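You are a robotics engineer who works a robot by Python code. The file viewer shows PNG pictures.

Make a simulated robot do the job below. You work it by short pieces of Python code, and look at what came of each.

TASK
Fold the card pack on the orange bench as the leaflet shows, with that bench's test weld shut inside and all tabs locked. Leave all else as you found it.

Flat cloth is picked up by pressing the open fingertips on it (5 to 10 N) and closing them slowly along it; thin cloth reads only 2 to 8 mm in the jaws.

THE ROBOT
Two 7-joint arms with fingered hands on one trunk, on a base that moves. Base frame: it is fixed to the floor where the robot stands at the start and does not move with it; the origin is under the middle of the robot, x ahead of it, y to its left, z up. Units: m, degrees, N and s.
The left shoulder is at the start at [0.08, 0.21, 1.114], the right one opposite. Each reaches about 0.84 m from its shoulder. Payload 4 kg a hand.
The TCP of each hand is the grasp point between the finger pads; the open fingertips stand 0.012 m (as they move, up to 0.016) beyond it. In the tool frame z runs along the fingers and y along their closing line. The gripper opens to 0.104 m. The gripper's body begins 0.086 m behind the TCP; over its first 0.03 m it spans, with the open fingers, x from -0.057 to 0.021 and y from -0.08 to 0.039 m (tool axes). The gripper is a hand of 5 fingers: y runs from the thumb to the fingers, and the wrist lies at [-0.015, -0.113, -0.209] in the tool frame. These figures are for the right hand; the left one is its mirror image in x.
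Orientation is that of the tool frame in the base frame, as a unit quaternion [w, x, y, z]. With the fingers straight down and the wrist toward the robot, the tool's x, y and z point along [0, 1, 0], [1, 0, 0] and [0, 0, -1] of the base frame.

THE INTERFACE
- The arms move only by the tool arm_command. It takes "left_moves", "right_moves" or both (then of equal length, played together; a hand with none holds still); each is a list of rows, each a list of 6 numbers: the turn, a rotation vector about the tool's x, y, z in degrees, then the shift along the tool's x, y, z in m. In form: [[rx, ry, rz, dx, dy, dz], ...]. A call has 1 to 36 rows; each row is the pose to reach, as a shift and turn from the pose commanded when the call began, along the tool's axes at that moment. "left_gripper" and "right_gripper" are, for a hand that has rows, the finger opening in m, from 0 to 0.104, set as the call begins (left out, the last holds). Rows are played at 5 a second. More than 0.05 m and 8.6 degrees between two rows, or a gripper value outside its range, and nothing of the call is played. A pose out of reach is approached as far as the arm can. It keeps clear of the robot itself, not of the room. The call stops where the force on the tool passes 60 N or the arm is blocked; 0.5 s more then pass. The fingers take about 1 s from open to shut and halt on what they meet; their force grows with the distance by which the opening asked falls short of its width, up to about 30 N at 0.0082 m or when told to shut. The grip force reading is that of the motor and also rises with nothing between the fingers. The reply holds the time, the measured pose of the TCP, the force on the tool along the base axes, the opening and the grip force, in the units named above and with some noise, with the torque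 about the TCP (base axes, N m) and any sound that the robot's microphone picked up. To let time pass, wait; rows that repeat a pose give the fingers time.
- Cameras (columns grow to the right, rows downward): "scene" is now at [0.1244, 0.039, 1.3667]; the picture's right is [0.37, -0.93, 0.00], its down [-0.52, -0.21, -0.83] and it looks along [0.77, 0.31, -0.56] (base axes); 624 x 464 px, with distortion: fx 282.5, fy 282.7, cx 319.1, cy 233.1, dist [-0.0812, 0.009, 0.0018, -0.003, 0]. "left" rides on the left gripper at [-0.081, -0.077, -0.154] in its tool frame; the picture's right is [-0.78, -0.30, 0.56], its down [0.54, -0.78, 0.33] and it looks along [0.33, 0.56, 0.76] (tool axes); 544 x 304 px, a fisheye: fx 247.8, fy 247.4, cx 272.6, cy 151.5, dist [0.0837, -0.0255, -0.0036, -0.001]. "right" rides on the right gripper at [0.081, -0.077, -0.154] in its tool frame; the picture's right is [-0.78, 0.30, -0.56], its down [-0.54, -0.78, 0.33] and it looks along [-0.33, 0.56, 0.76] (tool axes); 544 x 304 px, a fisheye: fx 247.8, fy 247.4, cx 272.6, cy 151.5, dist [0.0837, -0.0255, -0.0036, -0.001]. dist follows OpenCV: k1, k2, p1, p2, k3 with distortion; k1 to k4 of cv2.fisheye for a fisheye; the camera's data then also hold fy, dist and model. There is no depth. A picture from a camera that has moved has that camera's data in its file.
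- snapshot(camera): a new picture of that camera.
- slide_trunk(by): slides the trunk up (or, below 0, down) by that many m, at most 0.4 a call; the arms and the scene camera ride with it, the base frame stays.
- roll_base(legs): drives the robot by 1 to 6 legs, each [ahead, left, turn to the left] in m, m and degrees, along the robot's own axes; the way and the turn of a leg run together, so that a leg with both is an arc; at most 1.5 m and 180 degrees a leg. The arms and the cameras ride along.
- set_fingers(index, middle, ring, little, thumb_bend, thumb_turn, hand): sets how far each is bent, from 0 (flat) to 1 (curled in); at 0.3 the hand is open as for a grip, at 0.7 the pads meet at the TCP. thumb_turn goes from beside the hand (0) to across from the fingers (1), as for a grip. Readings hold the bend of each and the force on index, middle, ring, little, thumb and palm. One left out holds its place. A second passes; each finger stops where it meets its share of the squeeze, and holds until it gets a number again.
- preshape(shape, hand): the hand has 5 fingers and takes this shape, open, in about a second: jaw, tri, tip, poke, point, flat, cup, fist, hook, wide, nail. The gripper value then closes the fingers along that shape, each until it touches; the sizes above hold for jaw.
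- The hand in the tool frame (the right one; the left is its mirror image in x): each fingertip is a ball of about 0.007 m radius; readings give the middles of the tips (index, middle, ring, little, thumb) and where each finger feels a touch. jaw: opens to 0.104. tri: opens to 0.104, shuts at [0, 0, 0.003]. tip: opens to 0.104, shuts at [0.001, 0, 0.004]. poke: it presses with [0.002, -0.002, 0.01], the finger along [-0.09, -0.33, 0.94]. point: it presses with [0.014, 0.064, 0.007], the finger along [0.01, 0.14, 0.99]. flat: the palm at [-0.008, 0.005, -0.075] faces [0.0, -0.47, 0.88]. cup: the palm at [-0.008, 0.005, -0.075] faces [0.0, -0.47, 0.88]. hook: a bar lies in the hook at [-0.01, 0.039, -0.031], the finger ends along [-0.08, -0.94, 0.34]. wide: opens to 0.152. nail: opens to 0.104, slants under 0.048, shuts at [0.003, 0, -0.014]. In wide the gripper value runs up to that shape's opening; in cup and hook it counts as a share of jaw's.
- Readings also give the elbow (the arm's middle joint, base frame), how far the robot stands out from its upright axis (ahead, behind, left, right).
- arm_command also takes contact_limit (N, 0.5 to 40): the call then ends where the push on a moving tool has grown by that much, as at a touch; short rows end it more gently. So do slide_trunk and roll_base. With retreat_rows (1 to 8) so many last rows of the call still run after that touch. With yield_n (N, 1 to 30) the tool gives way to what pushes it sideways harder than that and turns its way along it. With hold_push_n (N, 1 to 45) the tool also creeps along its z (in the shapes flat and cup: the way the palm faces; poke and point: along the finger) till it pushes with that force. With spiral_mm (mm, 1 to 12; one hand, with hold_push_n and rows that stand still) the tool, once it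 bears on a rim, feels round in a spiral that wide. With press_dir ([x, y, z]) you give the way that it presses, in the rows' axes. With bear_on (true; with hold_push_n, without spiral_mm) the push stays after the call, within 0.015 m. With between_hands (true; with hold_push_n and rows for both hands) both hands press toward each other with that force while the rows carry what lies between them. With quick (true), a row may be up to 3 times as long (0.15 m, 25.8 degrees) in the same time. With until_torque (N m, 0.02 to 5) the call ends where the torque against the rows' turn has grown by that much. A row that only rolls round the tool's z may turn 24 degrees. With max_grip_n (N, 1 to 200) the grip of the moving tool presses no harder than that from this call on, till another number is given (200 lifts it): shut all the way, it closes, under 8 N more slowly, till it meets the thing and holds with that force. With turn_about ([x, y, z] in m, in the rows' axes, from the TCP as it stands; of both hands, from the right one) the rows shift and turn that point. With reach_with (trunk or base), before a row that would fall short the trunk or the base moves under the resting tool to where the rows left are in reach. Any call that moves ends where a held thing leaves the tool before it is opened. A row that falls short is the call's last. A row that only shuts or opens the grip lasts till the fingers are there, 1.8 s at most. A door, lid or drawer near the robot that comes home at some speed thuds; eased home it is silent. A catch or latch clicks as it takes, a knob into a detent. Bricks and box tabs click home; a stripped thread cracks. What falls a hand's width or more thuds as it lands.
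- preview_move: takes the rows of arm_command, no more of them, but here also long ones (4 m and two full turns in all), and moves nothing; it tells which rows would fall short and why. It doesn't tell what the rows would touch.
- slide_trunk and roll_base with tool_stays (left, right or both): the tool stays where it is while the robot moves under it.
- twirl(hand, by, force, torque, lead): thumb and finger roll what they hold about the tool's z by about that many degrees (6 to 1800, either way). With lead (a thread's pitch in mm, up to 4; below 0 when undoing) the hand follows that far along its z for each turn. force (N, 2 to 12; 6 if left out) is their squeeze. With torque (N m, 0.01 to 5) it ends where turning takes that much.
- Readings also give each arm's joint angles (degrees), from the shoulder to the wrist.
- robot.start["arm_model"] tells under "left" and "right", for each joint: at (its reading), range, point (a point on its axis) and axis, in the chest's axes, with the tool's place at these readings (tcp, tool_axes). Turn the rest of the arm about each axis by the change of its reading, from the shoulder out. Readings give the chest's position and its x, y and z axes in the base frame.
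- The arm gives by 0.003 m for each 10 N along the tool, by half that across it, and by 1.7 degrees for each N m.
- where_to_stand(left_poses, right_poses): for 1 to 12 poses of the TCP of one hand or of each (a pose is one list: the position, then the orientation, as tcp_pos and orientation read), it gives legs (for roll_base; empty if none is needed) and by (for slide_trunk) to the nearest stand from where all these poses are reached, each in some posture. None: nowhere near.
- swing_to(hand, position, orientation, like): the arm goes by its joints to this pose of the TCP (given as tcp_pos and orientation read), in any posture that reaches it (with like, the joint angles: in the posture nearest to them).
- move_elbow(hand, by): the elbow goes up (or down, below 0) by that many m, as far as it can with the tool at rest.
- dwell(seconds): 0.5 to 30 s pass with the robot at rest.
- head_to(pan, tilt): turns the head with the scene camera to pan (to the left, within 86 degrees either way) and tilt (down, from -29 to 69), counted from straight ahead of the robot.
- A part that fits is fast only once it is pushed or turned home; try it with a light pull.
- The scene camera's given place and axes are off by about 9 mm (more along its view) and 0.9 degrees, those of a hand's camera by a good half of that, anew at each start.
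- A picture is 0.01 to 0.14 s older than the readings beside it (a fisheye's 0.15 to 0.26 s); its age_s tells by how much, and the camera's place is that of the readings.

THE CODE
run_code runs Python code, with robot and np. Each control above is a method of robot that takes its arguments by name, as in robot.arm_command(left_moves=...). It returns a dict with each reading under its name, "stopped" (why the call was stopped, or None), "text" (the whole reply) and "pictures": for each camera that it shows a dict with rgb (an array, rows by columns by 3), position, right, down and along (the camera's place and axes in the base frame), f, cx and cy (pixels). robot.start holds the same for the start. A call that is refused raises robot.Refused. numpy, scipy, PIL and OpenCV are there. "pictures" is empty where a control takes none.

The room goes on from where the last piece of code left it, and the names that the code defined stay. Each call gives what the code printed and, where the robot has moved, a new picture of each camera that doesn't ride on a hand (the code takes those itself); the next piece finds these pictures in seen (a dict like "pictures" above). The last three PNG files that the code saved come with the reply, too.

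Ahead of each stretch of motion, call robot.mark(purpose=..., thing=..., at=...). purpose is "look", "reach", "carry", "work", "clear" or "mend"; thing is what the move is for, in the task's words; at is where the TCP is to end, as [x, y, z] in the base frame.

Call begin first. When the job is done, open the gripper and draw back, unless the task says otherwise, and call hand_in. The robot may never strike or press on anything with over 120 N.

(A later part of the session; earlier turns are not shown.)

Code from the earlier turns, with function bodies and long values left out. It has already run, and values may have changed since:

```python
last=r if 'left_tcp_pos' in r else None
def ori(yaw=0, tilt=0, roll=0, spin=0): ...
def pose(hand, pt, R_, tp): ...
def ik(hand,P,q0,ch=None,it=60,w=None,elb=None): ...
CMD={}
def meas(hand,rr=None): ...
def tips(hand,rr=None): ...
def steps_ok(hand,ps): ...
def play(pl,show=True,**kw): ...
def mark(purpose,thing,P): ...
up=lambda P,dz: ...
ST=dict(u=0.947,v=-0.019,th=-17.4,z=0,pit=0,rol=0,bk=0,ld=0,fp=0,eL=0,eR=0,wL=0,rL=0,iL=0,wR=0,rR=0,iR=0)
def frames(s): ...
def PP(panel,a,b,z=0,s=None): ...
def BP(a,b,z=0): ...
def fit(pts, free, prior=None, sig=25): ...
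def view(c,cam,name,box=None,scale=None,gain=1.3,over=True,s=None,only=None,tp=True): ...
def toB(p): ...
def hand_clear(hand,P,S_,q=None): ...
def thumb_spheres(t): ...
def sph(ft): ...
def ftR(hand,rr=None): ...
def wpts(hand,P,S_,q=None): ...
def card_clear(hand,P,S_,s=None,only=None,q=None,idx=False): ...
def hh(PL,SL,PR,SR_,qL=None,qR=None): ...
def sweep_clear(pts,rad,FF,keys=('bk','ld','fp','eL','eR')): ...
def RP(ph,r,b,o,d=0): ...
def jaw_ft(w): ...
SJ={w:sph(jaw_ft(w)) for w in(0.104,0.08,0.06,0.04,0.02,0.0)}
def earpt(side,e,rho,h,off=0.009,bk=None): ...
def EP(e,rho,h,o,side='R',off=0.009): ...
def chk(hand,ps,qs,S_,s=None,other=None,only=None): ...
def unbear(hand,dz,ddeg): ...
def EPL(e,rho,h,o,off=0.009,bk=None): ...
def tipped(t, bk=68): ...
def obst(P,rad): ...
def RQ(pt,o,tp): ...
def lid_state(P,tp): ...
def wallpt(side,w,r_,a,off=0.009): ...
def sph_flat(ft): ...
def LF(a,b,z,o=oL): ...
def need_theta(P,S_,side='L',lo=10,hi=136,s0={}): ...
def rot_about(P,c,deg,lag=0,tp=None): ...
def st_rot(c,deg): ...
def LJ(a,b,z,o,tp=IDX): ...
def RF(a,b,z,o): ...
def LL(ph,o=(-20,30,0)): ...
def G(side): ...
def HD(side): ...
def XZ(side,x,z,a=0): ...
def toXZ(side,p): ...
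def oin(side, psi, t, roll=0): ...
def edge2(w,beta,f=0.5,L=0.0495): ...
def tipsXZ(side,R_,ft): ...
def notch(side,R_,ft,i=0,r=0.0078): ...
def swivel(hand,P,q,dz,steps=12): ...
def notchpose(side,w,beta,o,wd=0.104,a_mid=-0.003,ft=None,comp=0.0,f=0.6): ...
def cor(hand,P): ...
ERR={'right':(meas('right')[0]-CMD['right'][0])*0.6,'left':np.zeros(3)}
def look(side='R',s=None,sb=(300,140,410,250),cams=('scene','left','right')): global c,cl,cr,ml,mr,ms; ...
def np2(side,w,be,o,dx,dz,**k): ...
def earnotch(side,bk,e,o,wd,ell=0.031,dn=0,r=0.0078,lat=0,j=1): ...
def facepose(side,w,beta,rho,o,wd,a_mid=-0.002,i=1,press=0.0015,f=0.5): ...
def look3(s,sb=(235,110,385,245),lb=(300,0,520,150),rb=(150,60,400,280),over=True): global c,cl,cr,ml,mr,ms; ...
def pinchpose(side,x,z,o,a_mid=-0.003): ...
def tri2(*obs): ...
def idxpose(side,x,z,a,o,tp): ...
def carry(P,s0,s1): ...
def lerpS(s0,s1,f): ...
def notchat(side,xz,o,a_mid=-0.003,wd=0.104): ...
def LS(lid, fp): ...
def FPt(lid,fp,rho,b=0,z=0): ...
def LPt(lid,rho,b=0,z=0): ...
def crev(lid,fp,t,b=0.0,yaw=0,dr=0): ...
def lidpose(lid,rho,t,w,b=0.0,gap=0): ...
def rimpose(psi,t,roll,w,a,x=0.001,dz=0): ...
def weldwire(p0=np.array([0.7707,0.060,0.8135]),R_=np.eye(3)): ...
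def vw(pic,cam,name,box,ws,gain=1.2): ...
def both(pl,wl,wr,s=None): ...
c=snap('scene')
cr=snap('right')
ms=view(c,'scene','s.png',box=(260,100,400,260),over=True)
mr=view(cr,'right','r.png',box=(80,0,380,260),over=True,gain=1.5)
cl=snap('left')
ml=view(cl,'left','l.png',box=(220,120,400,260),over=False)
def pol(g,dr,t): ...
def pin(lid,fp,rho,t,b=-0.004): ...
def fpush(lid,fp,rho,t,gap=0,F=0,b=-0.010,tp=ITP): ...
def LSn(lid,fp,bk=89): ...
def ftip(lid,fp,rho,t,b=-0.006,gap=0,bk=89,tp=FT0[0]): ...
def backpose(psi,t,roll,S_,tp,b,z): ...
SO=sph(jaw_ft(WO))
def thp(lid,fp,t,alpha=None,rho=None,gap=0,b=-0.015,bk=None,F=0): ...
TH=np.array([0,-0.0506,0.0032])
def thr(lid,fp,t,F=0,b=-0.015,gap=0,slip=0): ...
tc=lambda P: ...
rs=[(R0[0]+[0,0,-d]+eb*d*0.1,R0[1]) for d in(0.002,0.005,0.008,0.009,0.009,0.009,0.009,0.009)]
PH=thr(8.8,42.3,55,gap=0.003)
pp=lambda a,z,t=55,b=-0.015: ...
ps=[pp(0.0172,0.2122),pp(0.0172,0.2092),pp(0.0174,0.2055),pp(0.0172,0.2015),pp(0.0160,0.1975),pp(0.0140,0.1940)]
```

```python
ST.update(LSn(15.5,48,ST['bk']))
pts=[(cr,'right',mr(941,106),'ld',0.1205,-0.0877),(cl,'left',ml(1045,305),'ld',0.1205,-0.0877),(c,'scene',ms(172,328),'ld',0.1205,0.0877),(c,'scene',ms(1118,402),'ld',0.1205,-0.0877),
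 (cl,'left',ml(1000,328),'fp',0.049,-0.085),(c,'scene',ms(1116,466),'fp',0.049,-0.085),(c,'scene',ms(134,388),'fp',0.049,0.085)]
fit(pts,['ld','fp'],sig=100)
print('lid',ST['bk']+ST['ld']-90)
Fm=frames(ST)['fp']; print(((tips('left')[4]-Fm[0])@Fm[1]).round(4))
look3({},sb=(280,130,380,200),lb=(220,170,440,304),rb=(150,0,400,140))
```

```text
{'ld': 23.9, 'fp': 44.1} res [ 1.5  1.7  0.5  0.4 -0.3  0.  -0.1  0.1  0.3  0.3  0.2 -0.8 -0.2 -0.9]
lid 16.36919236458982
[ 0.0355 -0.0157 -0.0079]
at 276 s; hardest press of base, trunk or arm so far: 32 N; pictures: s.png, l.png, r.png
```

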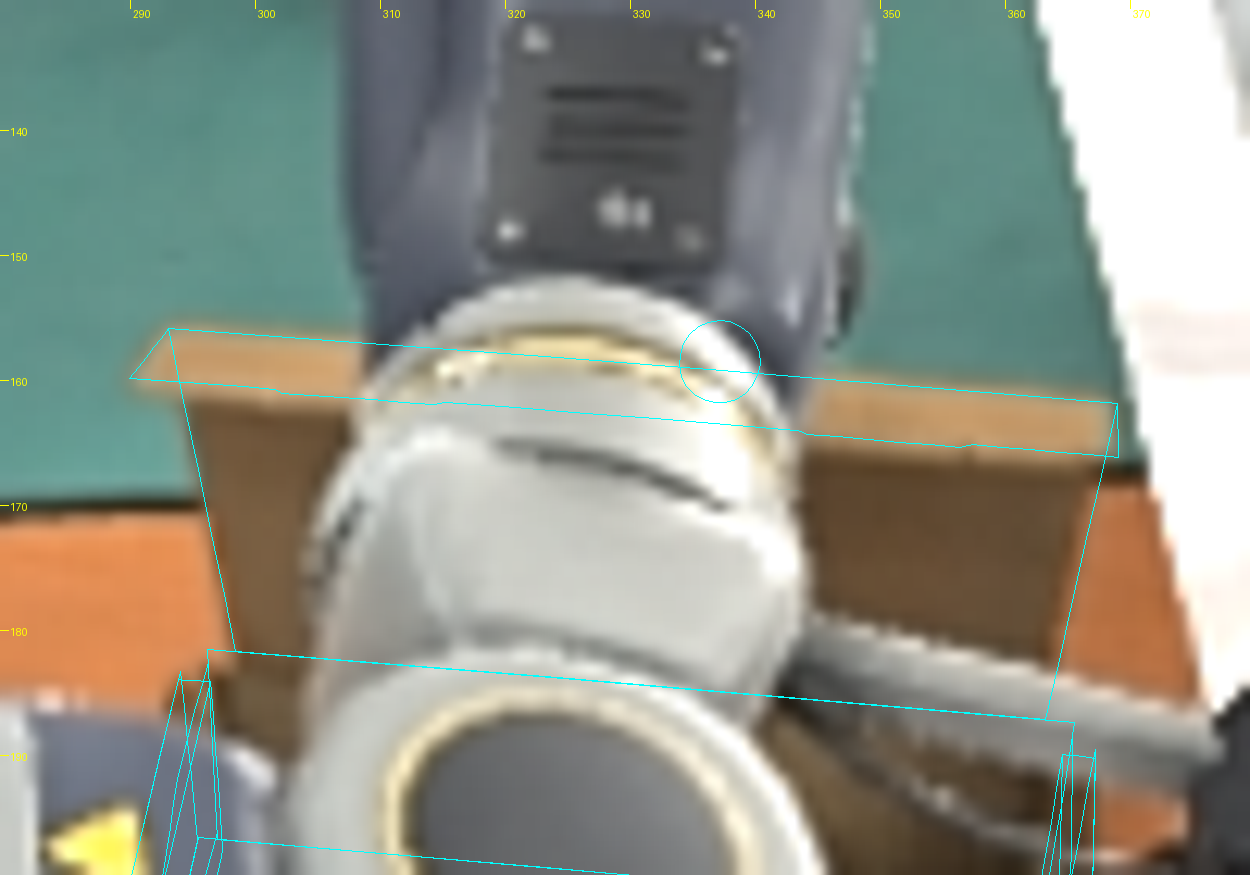

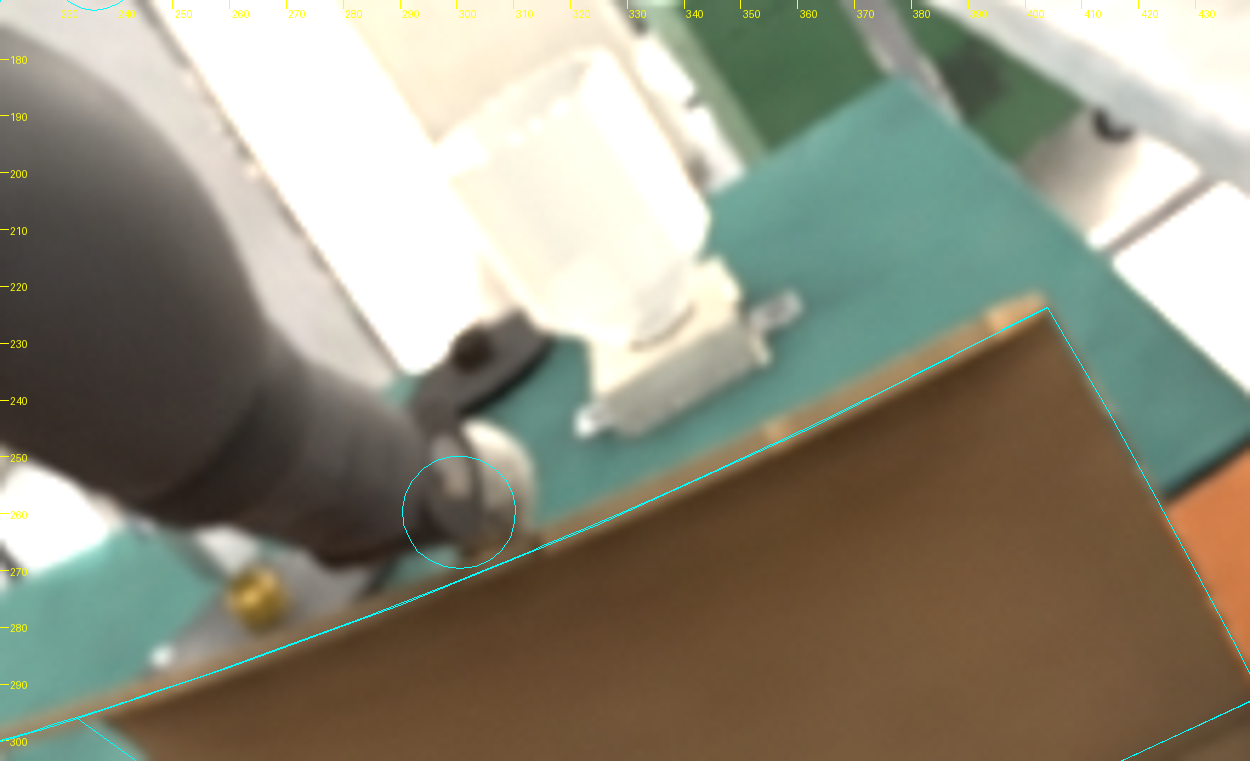

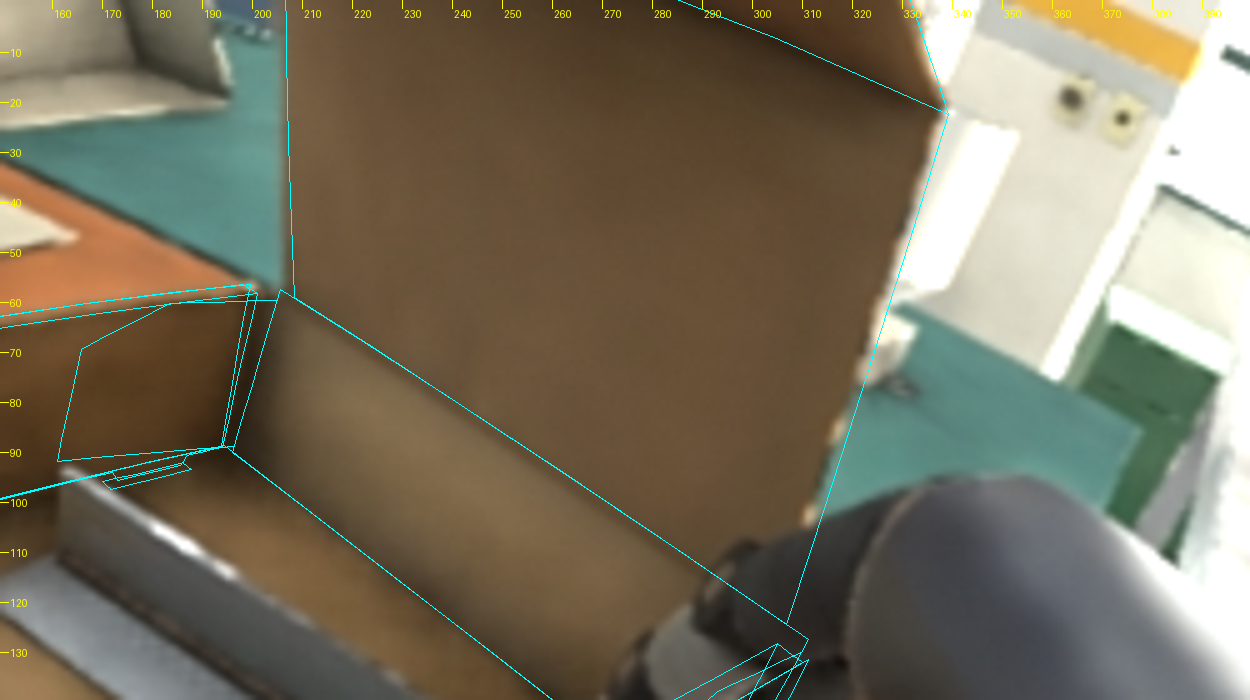

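```python
def tf(lid,fp,t,rho,F=0,bk=None,b=-0.015): return cor('left',thp(lid,fp,t,rho=rho+0.001,F=F,bk=bk,b=b))
W_=[(21,44,53.5,0.0375),(28,44,50,0.040),(36,44,45.5,0.042),(44,44,41,0.0435),(52,44,36.5,0.0445),(58,44,33,0.045),(61,44,31,0.045)]
ps=[tf(*w,bk=84) for w in W_]; print(steps_ok('left',ps),[tc(P) for P in ps])
MR=meas('right'); qR_=np.array(last['right_joint angles'],float); q=np.array(last['left_joint angles'],float)
for w in W_+[(66,55,29,0.043),(72,66,27,0.041),(79,74,27,0.039),(85,78,28,0.038),(89,81,29,0.037)]:
    P=tf(*w,bk=84); q,e=ik('left',P,q); s=LSn(w[0],w[1],84)
    print(w,tc(P),q.round().astype(int).tolist(),'hh',hh(P,SO,MR,SJ[0.06],q,qR_),card_clear('left',P,SO,s,['ld','base']),min(hand_clear('left',P,SO,q).values()),card_clear('right',MR,SJ[0.06],s,['ld','fp']))
```

```text
True [[-0.0003, 0.1897], [-0.0187, 0.1805], [-0.0375, 0.1668], [-0.0538, 0.1504], [-0.0671, 0.1317], [-0.075, 0.1165], [-0.0781, 0.1087]]
(21, 44, 53.5, 0.0375) [-0.0003, 0.1897] [9, 79, -104, 93, -15, -77, 104] hh 0.0573 {'base': 0.1807, 'ld': 0.0311} 0.1828 {'ld': 0.0472, 'fp': 0.0649}
(28, 44, 50, 0.04) [-0.0187, 0.1805] [10, 79, -104, 96, -12, -79, 102] hh 0.0559 {'base': 0.1715, 'ld': 0.0338} 0.1736 {'ld': 0.0414, 'fp': 0.0545}
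(36, 44, 45.5, 0.042) [-0.0375, 0.1668] [10, 78, -104, 98, -8, -80, 101] hh 0.0548 {'base': 0.1579, 'ld': 0.036} 0.16 {'ld': 0.0351, 'fp': 0.0454}
(44, 44, 41, 0.0435) [-0.0538, 0.1504] [11, 77, -104, 99, -5, -80, 99] hh 0.0524 {'base': 0.1415, 'ld': 0.0376} 0.1436 {'ld': 0.0277, 'fp': 0.039}
(52, 44, 36.5, 0.0445) [-0.0671, 0.1317] [11, 76, -104, 100, -1, -80, 98] hh 0.0484 {'base': 0.1229, 'ld': 0.0388} 0.125 {'ld': 0.0199, 'fp': 0.0318}
(58, 44, 33, 0.045) [-0.075, 0.1165] [11, 75, -104, 99, 1, -79, 98] hh 0.0445 {'base': 0.1081, 'ld': 0.0393} 0.1098 {'ld': 0.0166, 'fp': 0.0297}
(61, 44, 31, 0.045) [-0.0781, 0.1087] [11, 74, -104, 99, 3, -78, 97] hh 0.0424 {'base': 0.1006, 'ld': 0.0394} 0.102 {'ld': 0.0158, 'fp': 0.0299}
(66, 55, 29, 0.043) [-0.0785, 0.0878] [11, 73, -105, 96, 3, -76, 97] hh 0.0346 {'base': 0.0799, 'ld': 0.0375} 0.0811 {'ld': 0.0129, 'fp': 0.0314}
(72, 66, 27, 0.041) [-0.0756, 0.066] [10, 71, -106, 93, 3, -74, 98] hh 0.0296 {'base': 0.058, 'ld': 0.0268} 0.0594 {'ld': 0.0107, 'fp': 0.0319}
(79, 74, 27, 0.039) [-0.0709, 0.0455] [10, 69, -107, 90, 1, -72, 99] hh 0.0301 {'base': 0.0371, 'ld': 0.0164} 0.0389 {'ld': 0.0087, 'fp': 0.0319}
(85, 78, 28, 0.038) [-0.0667, 0.03] [9, 67, -109, 88, -2, -70, 102] hh 0.0351 {'base': 0.0213, 'ld': 0.009} 0.0234 {'ld': 0.0052, 'fp': 0.0309}
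(89, 81, 29, 0.037) [-0.0627, 0.0204] [9, 66, -110, 86, -5, -69, 103] hh 0.0403 {'base': 0.0117, 'ld': 0.0047} 0.0138 {'ld': 0.0051, 'fp': 0.031}
at 276 s; hardest press of base, trunk or arm so far: 32 N; pictures: none, as the robot has not moved
```

```python
rr=play({'left':ps[:6]})
print(toB(tips('left')[4]).round(4),np.array(last['left_fingertips'])[4],toXZ('R',tips('right')[0]).round(4))
look3(LSn(58,44,84),sb=(270,150,400,260),lb=(200,130,480,304),rb=(60,0,380,260))
```

```text
t 277.9 stopped: None
  > left_touch: [-, -, -, -, [-0.0037, -0.0593, 0.0096]]
  > right_touch: [[0.0038, 0.0403, 0.0111], -, -, -, -]
  > left joints allow a turn about the tool's z of: [80.0, -70.0]
  > hardest press of base, trunk or arm so far: 32 N
  > stops so far: 1
left [ 0.8963 -0.0473  0.948 ] err [ 0.5 -1.9 -0.2] 0.5deg F [-1.   0.1  1.3] ff [0.1, 0.0, 0.1, 0.0, 1.3, 0.0] q [11, 74, -103, 99, 0, -79, 97] elb [0.72 0.3  1.11]
right [ 0.874  -0.1479  0.8504] err [ 1.7 -4.1 17. ] 4.0deg F [ 2.6 -1.6 22.6] ff [22.0, 0.1, 0.0, 0.0, 0.1, 0.0] q [79, 43, -96, 96, 70, -35, -7] elb [ 0.46 -0.4   0.97]
[-0.077  -0.0187  0.1151] [-0.0006 -0.0524  0.0026] [ 0.0004  0.0596 -0.0108]
at 278 s; hardest press of base, trunk or arm so far: 32 N; pictures: scene, s.png, l.png, r.png
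```

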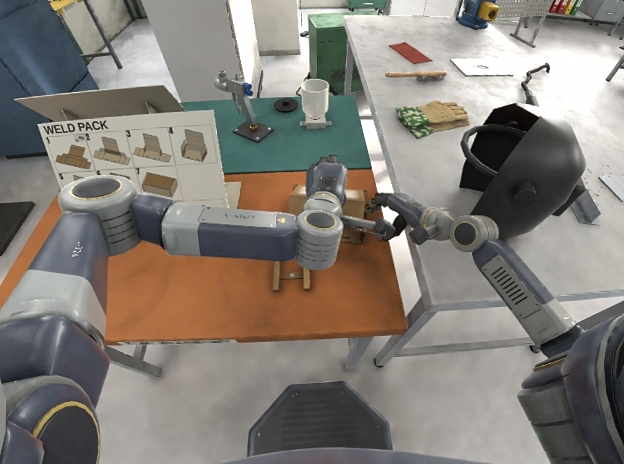

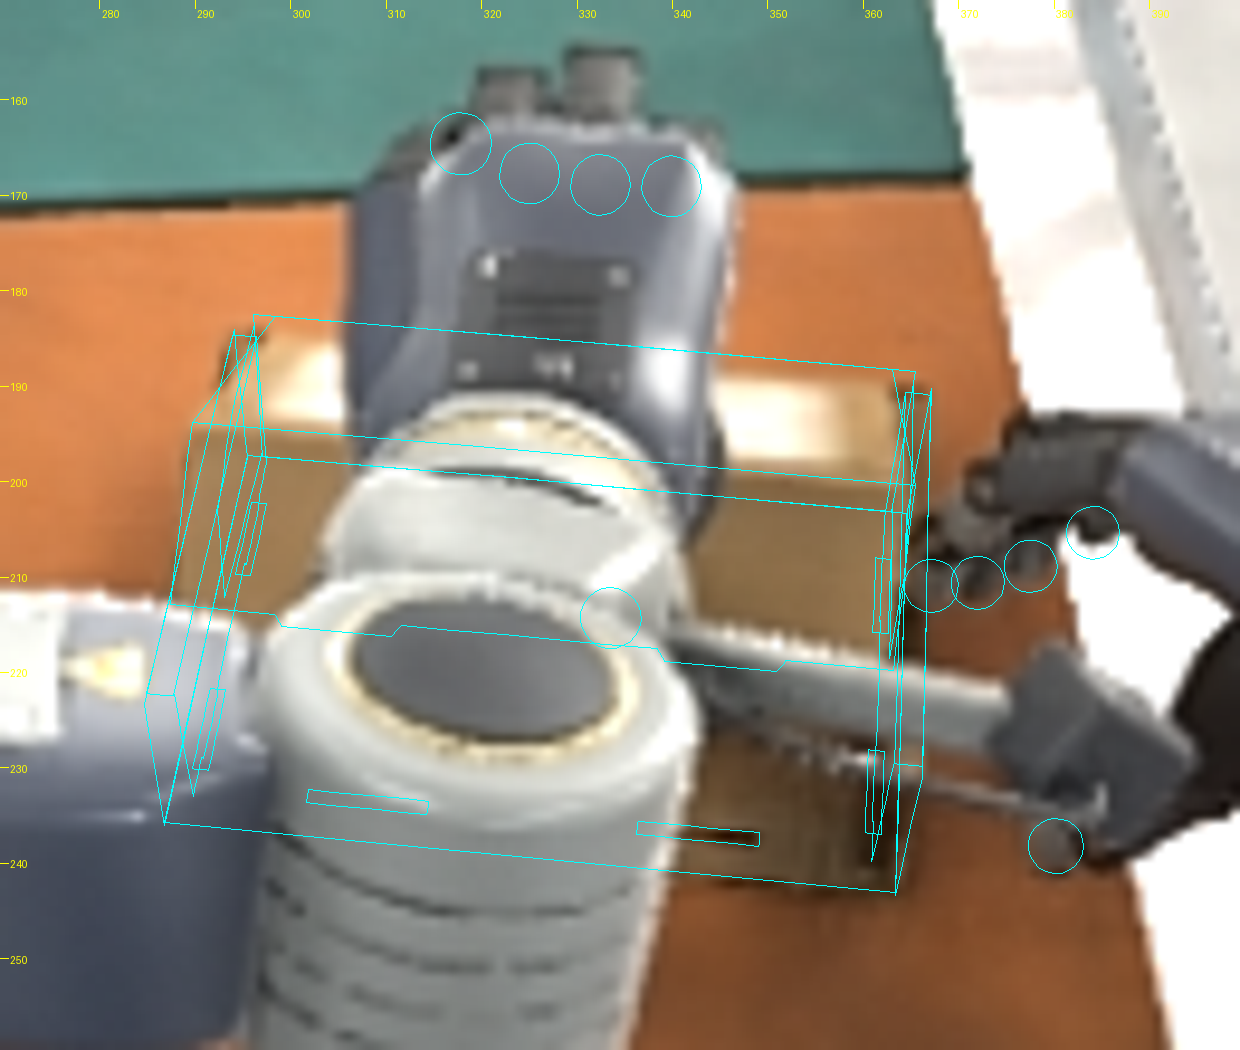

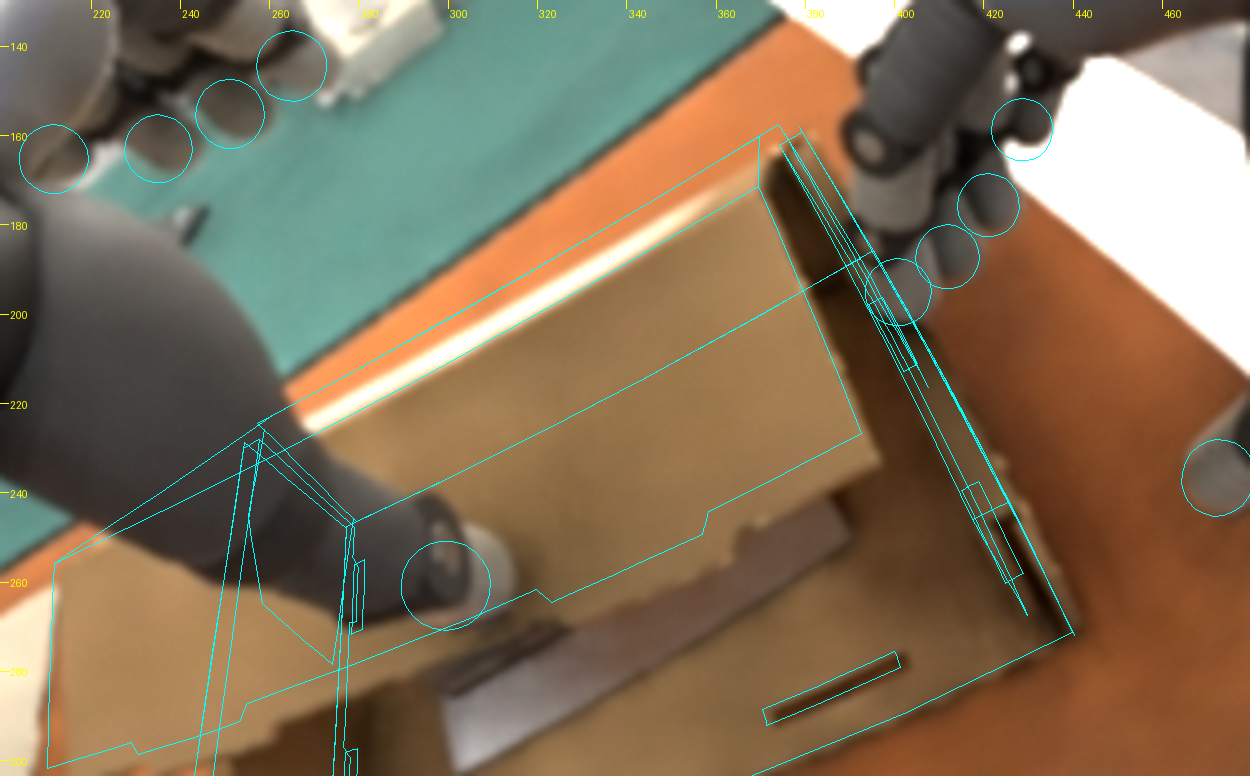

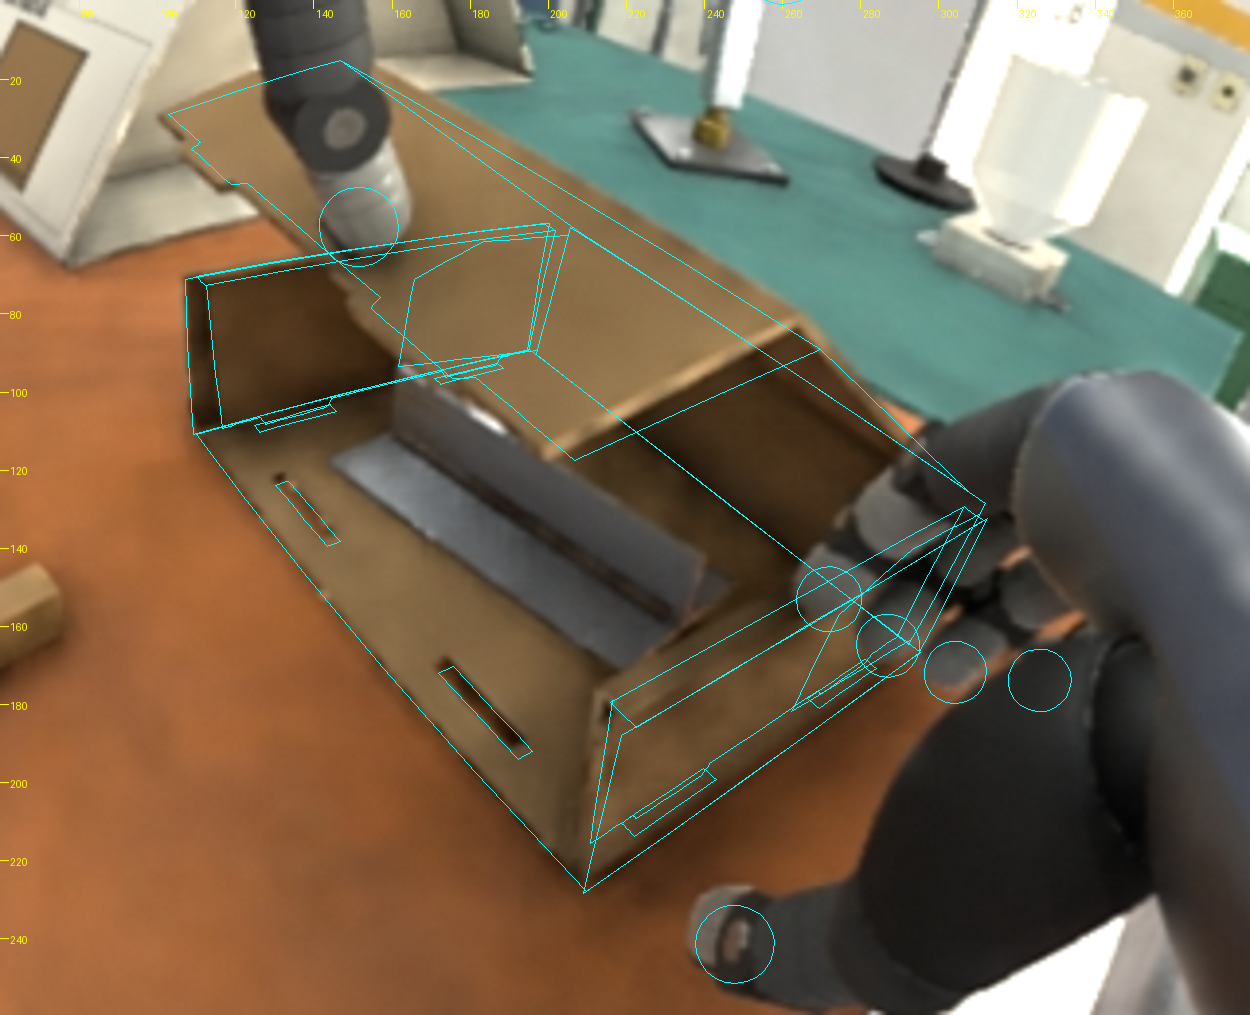

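```python
ST.update(LSn(56,48,87))
pts=[(cr,'right',mr(444,662),'base',-0.0545,-0.0285),(cr,'right',mr(518,748),'base',-0.0545,-0.0615),(cr,'right',mr(279,477),'base',-0.0545,0.0615),(cr,'right',mr(330,536),'base',-0.0545,0.0285),
 (cl,'left',ml(768,717),'base',-0.0545,-0.0285),(cl,'left',ml(904,662),'base',-0.0545,-0.0615),(c,'scene',ms(760,840),'base',-0.0545,-0.0615),
 (cr,'right',mr(800,329),'ld',0.1205,-0.0877),(cl,'left',ml(762,188),'ld',0.1205,-0.0877),(c,'scene',ms(192,425),'ld',0.1205,0.0877),(c,'scene',ms(906,486),'ld',0.1205,-0.0877),
 (c,'scene',ms(268,337),'ld',0,0.0877),(c,'scene',ms(886,384),'ld',0,-0.0877),
 (cr,'right',mr(547,461),'fp',0.0495,-0.085),(cl,'left',ml(882,466),'fp',0.0495,-0.085),(cr,'right',mr(160,121),'fp',0.0495,0.085)]
fit(pts,['u','v','th','bk','ld','fp'],sig=100)
print('lid',ST['bk']+ST['ld']-90)
Fm=frames(ST)['fp']; print(((tips('left')[4]-Fm[0])@Fm[1]).round(4))
for a_,b_ in(((800,329),(762,188)),((547,461),(882,466))): x,e=tri2((cr,'right',mr(*a_)),(cl,'left',ml(*b_))); print(toB(x).round(4),e)
look3({},sb=(270,150,400,260),lb=(200,130,480,304),rb=(60,0,380,260))
```

```text
{'u': 0.9329, 'v': -0.0354, 'th': -10.1, 'bk': 93.3, 'ld': 52.2, 'fp': 52.8} res [-0.1  1.9  1.1  1.8  1.   1.3  0.9  1.9 -1.   0.5 -1.6  0.2 -0.3  0.1  0.7  0.4 -1.4  0.7 -0.7 -0.1  1.   0.7  0.5 -0.1  0.9  1.  -0.5  2.2 -2.9 -0.9 -1.1
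 -1. ]
lid 55.48135773807047
[ 0.0418 -0.0194 -0.0069]
[-0.0373 -0.0889  0.1232] [0.3, 0.3]
[-0.0845 -0.0869  0.1089] [1.0, 1.0]
at 278 s; hardest press of base, trunk or arm so far: 32 N; pictures: s.png, l.png, r.png
```

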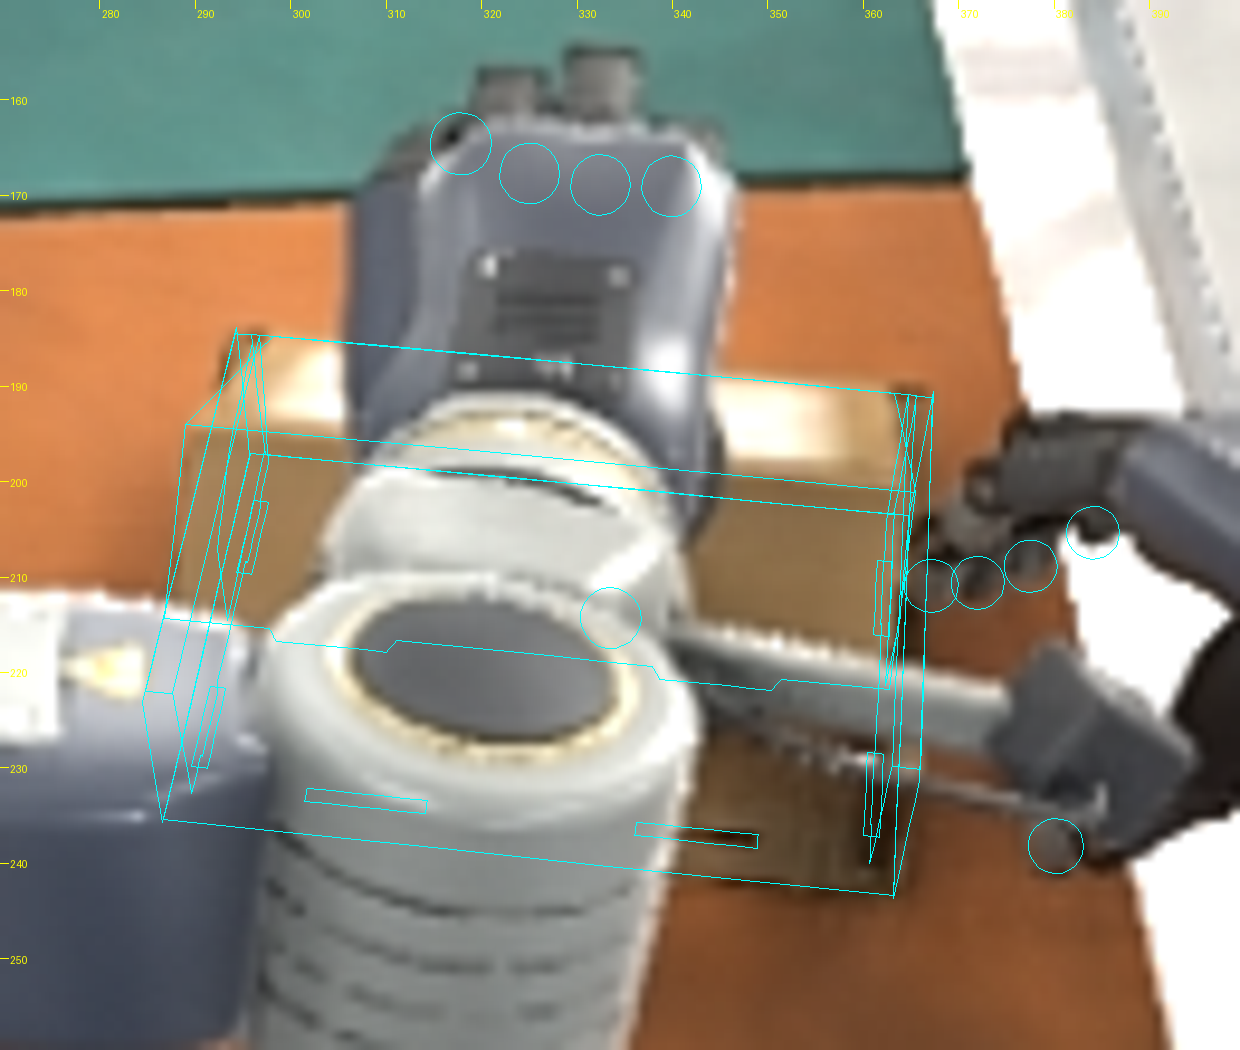

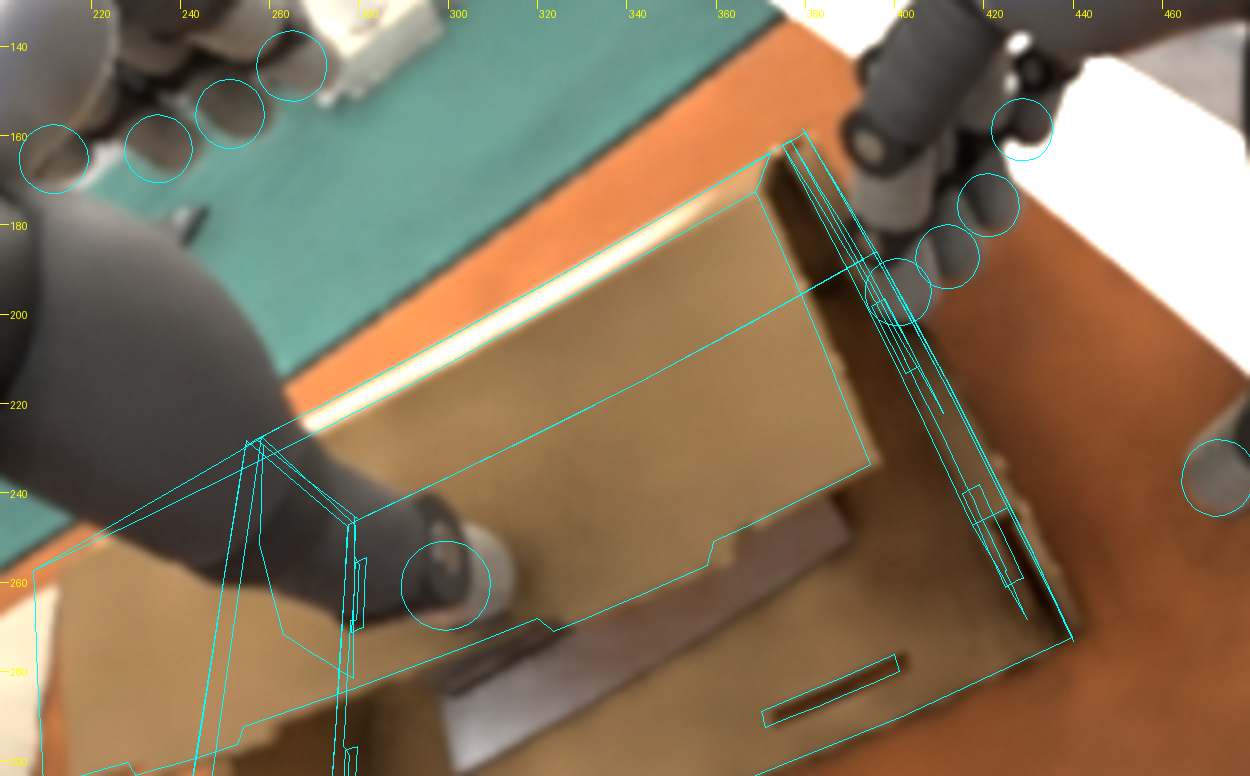

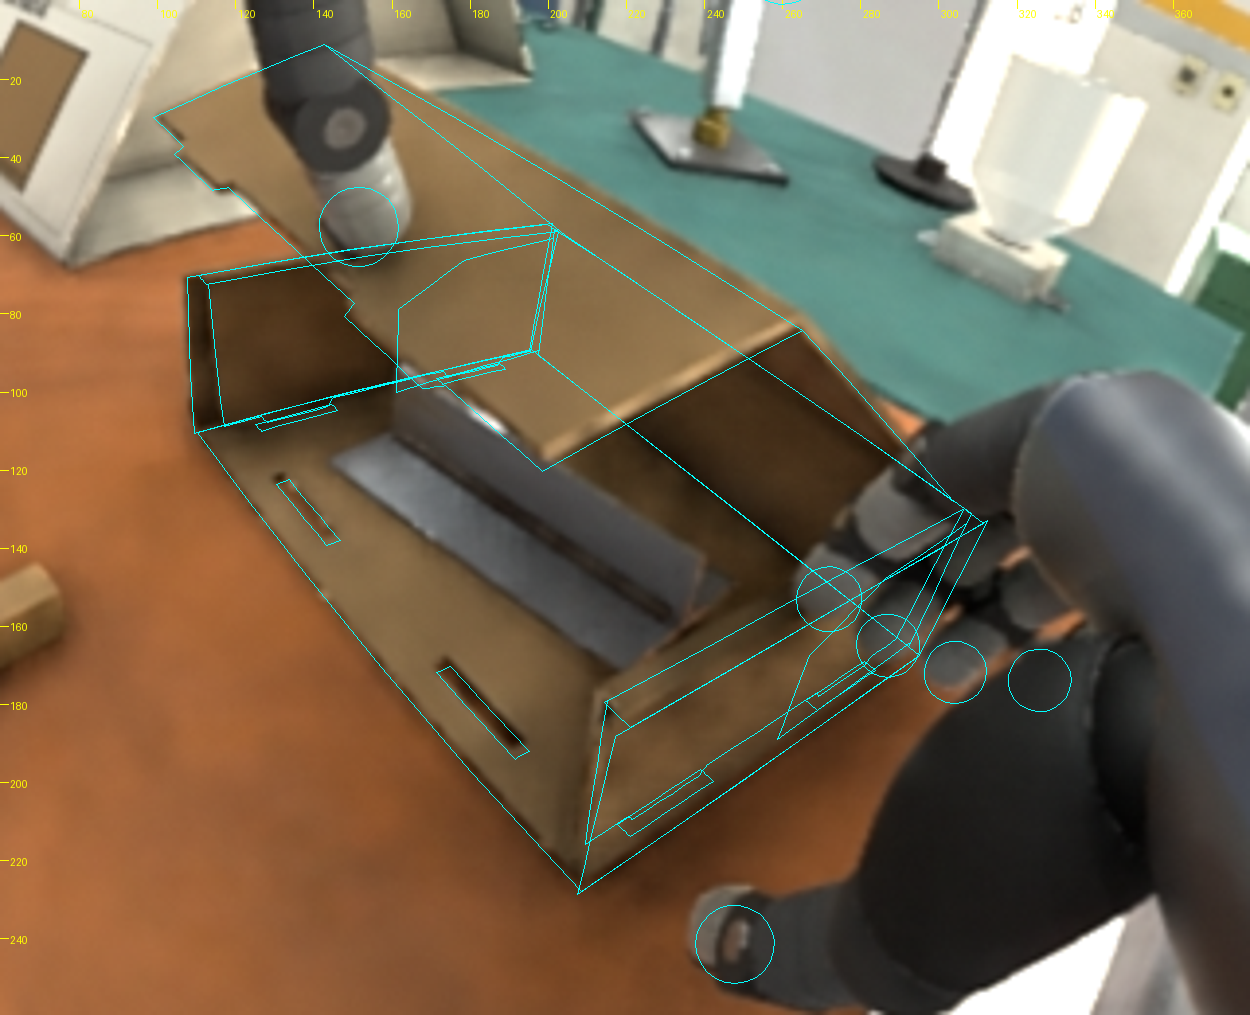

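```python
ST['th']=-9.9
ea=BP(1,0,0)-BP(0,0,0); eb=BP(0,1,0)-BP(0,0,0)
ERR['left']=np.array([0.0003,-0.001,0.0]); TH=np.array([0,-0.0512,0.003])
def tg(bk,lid,fp,t,F=0,slip=0,b=-0.0185):
    s={**ST,**LSn(lid,fp,bk)}; rho=0.0418-0.007*np.radians(lid+fp-t-75.3)-slip
    p=PP('fp',rho,b,-0.0072,s); d=PP('ld',0,b,0,s)-p; d/=np.linalg.norm(d)
    return cor('left',pose('left',p+d*F*0.0005,ori(ST['th'],t),TH))
W_=[(92,58.5,56.5,32.5,1.8),(90,63.5,62,31.7,2.4),(88,69,67.5,31,3),(86.5,75,72,30.2,3.6),(85.5,80.5,75.5,29.5,4),(85,84,77.5,29,4.3),(85,85.5,78.3,29,4.4)]
ps=[tg(*w) for w in W_]; print(tc(CMD['left']),tc(tg(93.3,55.5,52.8,33)),steps_ok('left',ps))
for w,P in zip(W_,ps): print(tc(P),toB(PP('fp',0.0525,0,0,{**ST,**LSn(w[1],w[2],w[0])})).round(4)[::2])
R0=CMD['right']
rr=play({'left':ps,'right':[(R0[0]-eb*0.001,R0[1])]*len(ps)})
print(toB(tips('left')[4]).round(4),np.array(last['left_fingertips'])[4],toXZ('R',tips('right')[0]).round(4))
look3(LSn(85.5,78.3,85),sb=(270,170,400,270),lb=(200,130,480,304),rb=(60,40,380,260))
```

```text
[-0.0757, 0.1154] [-0.0768, 0.1154] True
[-0.0764, 0.1054] [-0.0847  0.0942]
[-0.0755, 0.0899] [-0.0831  0.0768]
[-0.0731, 0.0738] [-0.0793  0.0586]
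[-0.0699, 0.0577] [-0.0742  0.0406]
[-0.0662, 0.0438] [-0.0685  0.0253]
[-0.0634, 0.0354] [-0.0643  0.0161]
[-0.0623, 0.0319] [-0.0626  0.0123]
t 279.8 stopped: None
  > left_touch: [-, -, -, -, [0.0008, -0.0485, 0.0069]]
  > right_touch: [[0.0036, 0.0397, 0.0109], -, -, -, -]
  > left joints allow a turn about the tool's z of: [360.0, -130.0]
  > right joints allow a turn about the tool's z of: [170.0, -160.0]
  > hardest press of base, trunk or arm so far: 32 N
  > stops so far: 1
left [ 0.9082 -0.0506  0.8605] err [-2.6 -1.2 -1.3] 0.6deg F [-4.5  0.3  0.5] ff [0.0, 0.1, 0.1, 0.0, 4.7, 0.0] q [9, 67, -109, 87, -3, -70, 102] elb [0.71 0.29 1.08]
right [ 0.875  -0.1487  0.8513] err [ 2.8 -4.  17.9] 4.0deg F [ 2.7 -2.2 22.9] ff [21.8, 0.1, 0.0, 0.0, 0.1, 0.1] q [79, 43, -96, 96, 70, -35, -8] elb [ 0.46 -0.4   0.97]
[-0.066  -0.0184  0.0308] [ 0.0008 -0.0519  0.003 ] [ 0.0012  0.0605 -0.0091]
at 280 s; hardest press of base, trunk or arm so far: 32 N; pictures: scene, s.png, l.png, r.png
```

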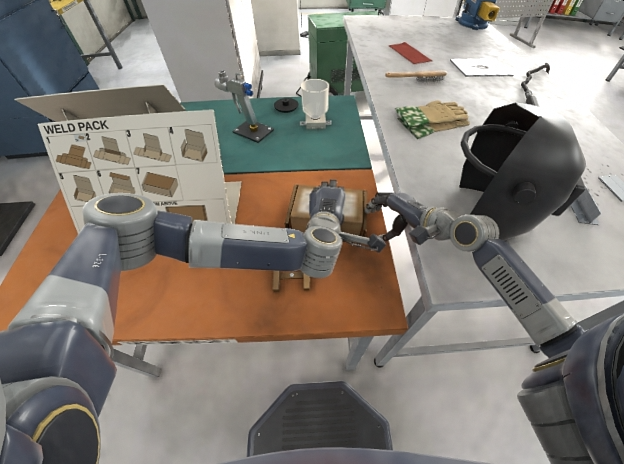

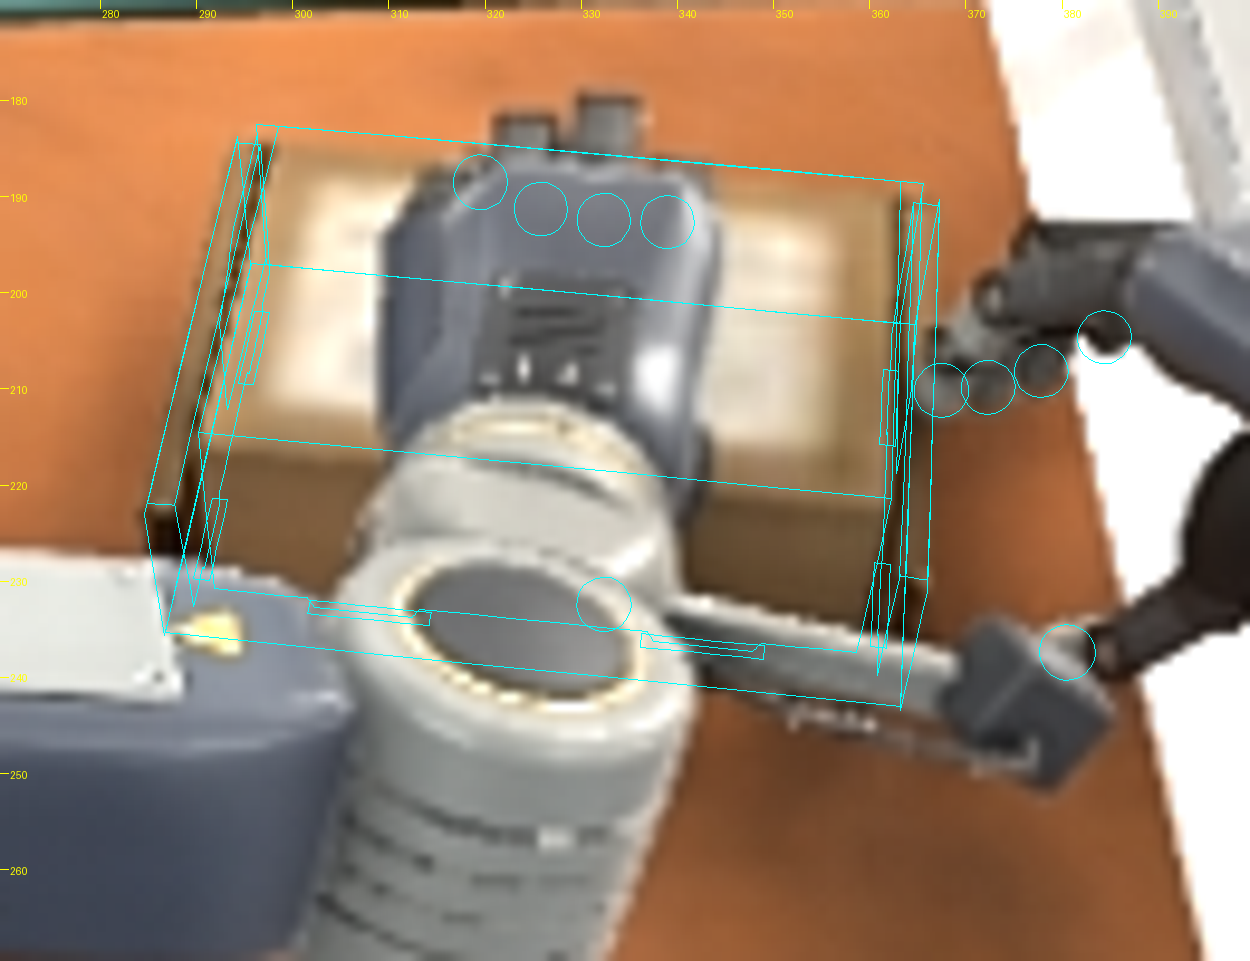

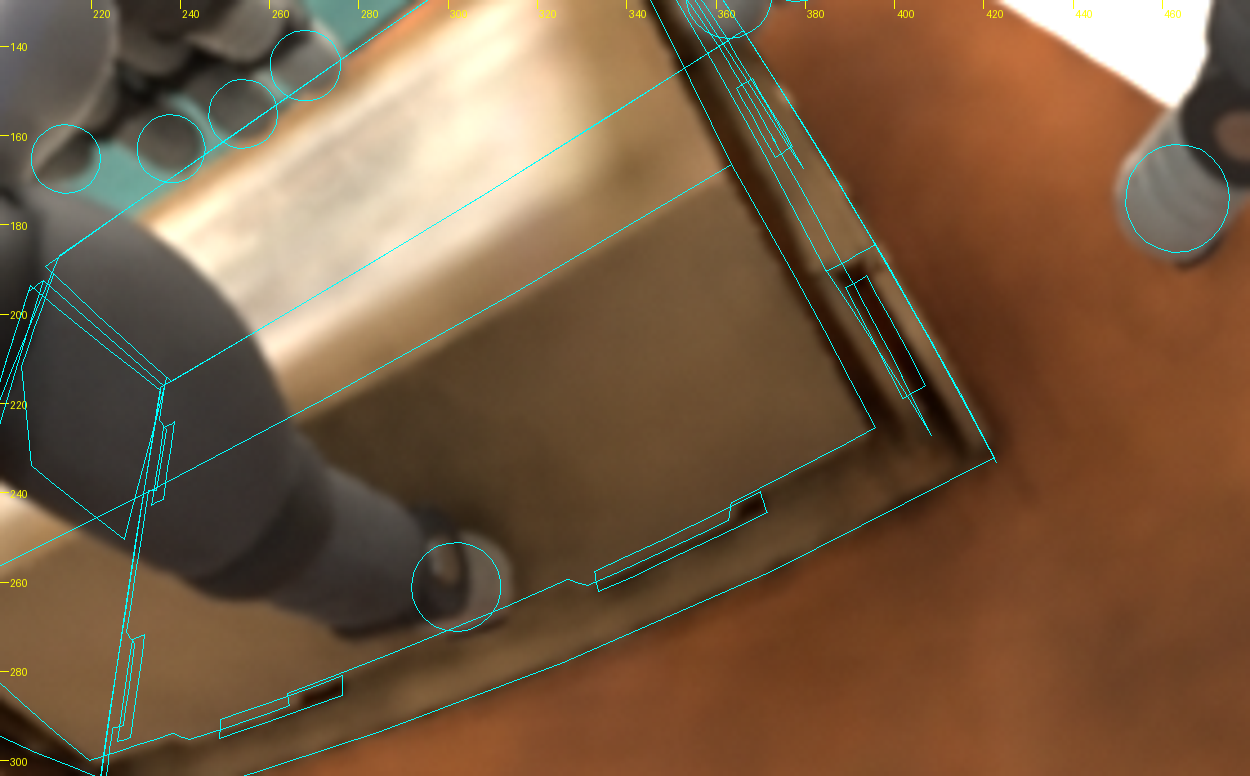

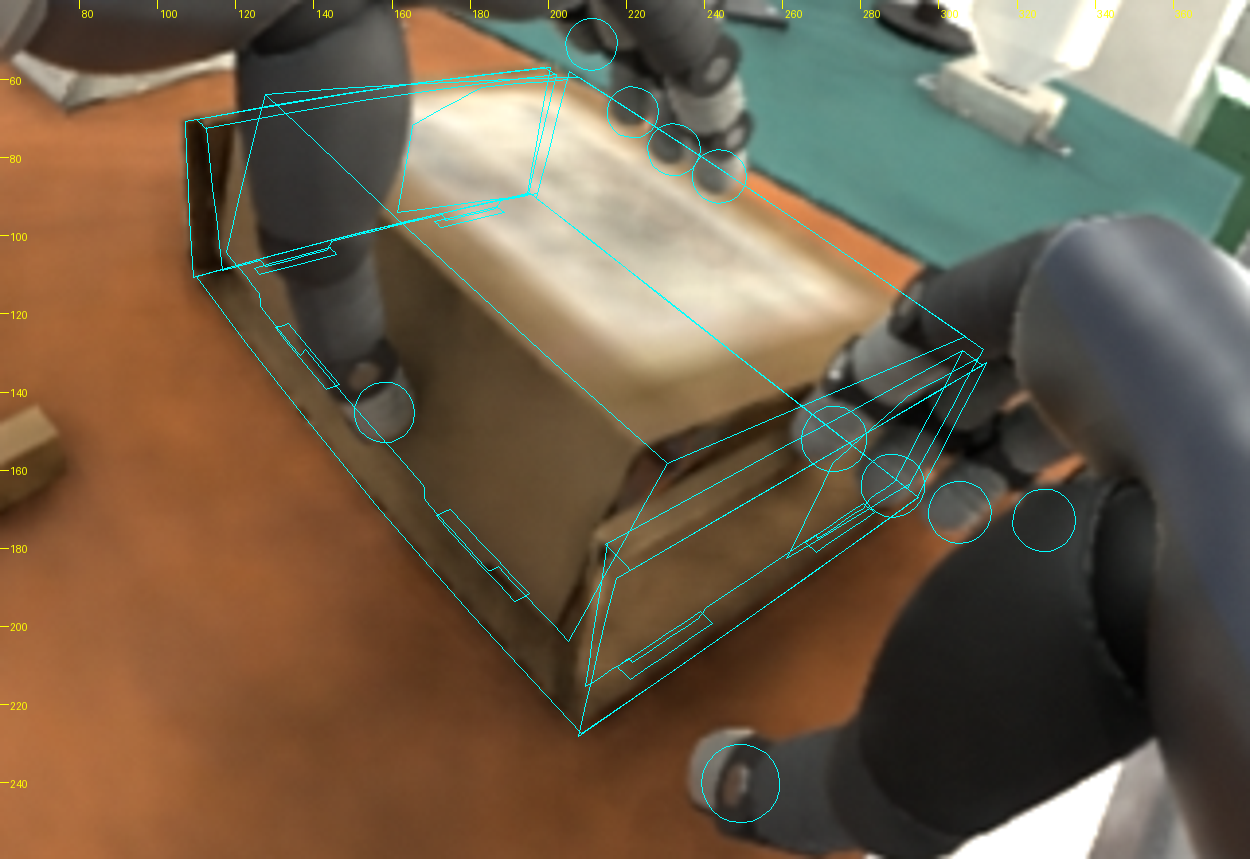

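```python
ml=view(cl,'left','l.png',box=(230,150,430,304),over=False,gain=2.2); mr=view(cr,'right','r.png',box=(95,50,290,240),over=False,gain=2.2); ms=view(c,'scene','s.png',box=(275,175,385,250),over=False,gain=1.5)
```

```text
at 280 s; hardest press of base, trunk or arm so far: 32 N; pictures: l.png, r.png, s.png
```

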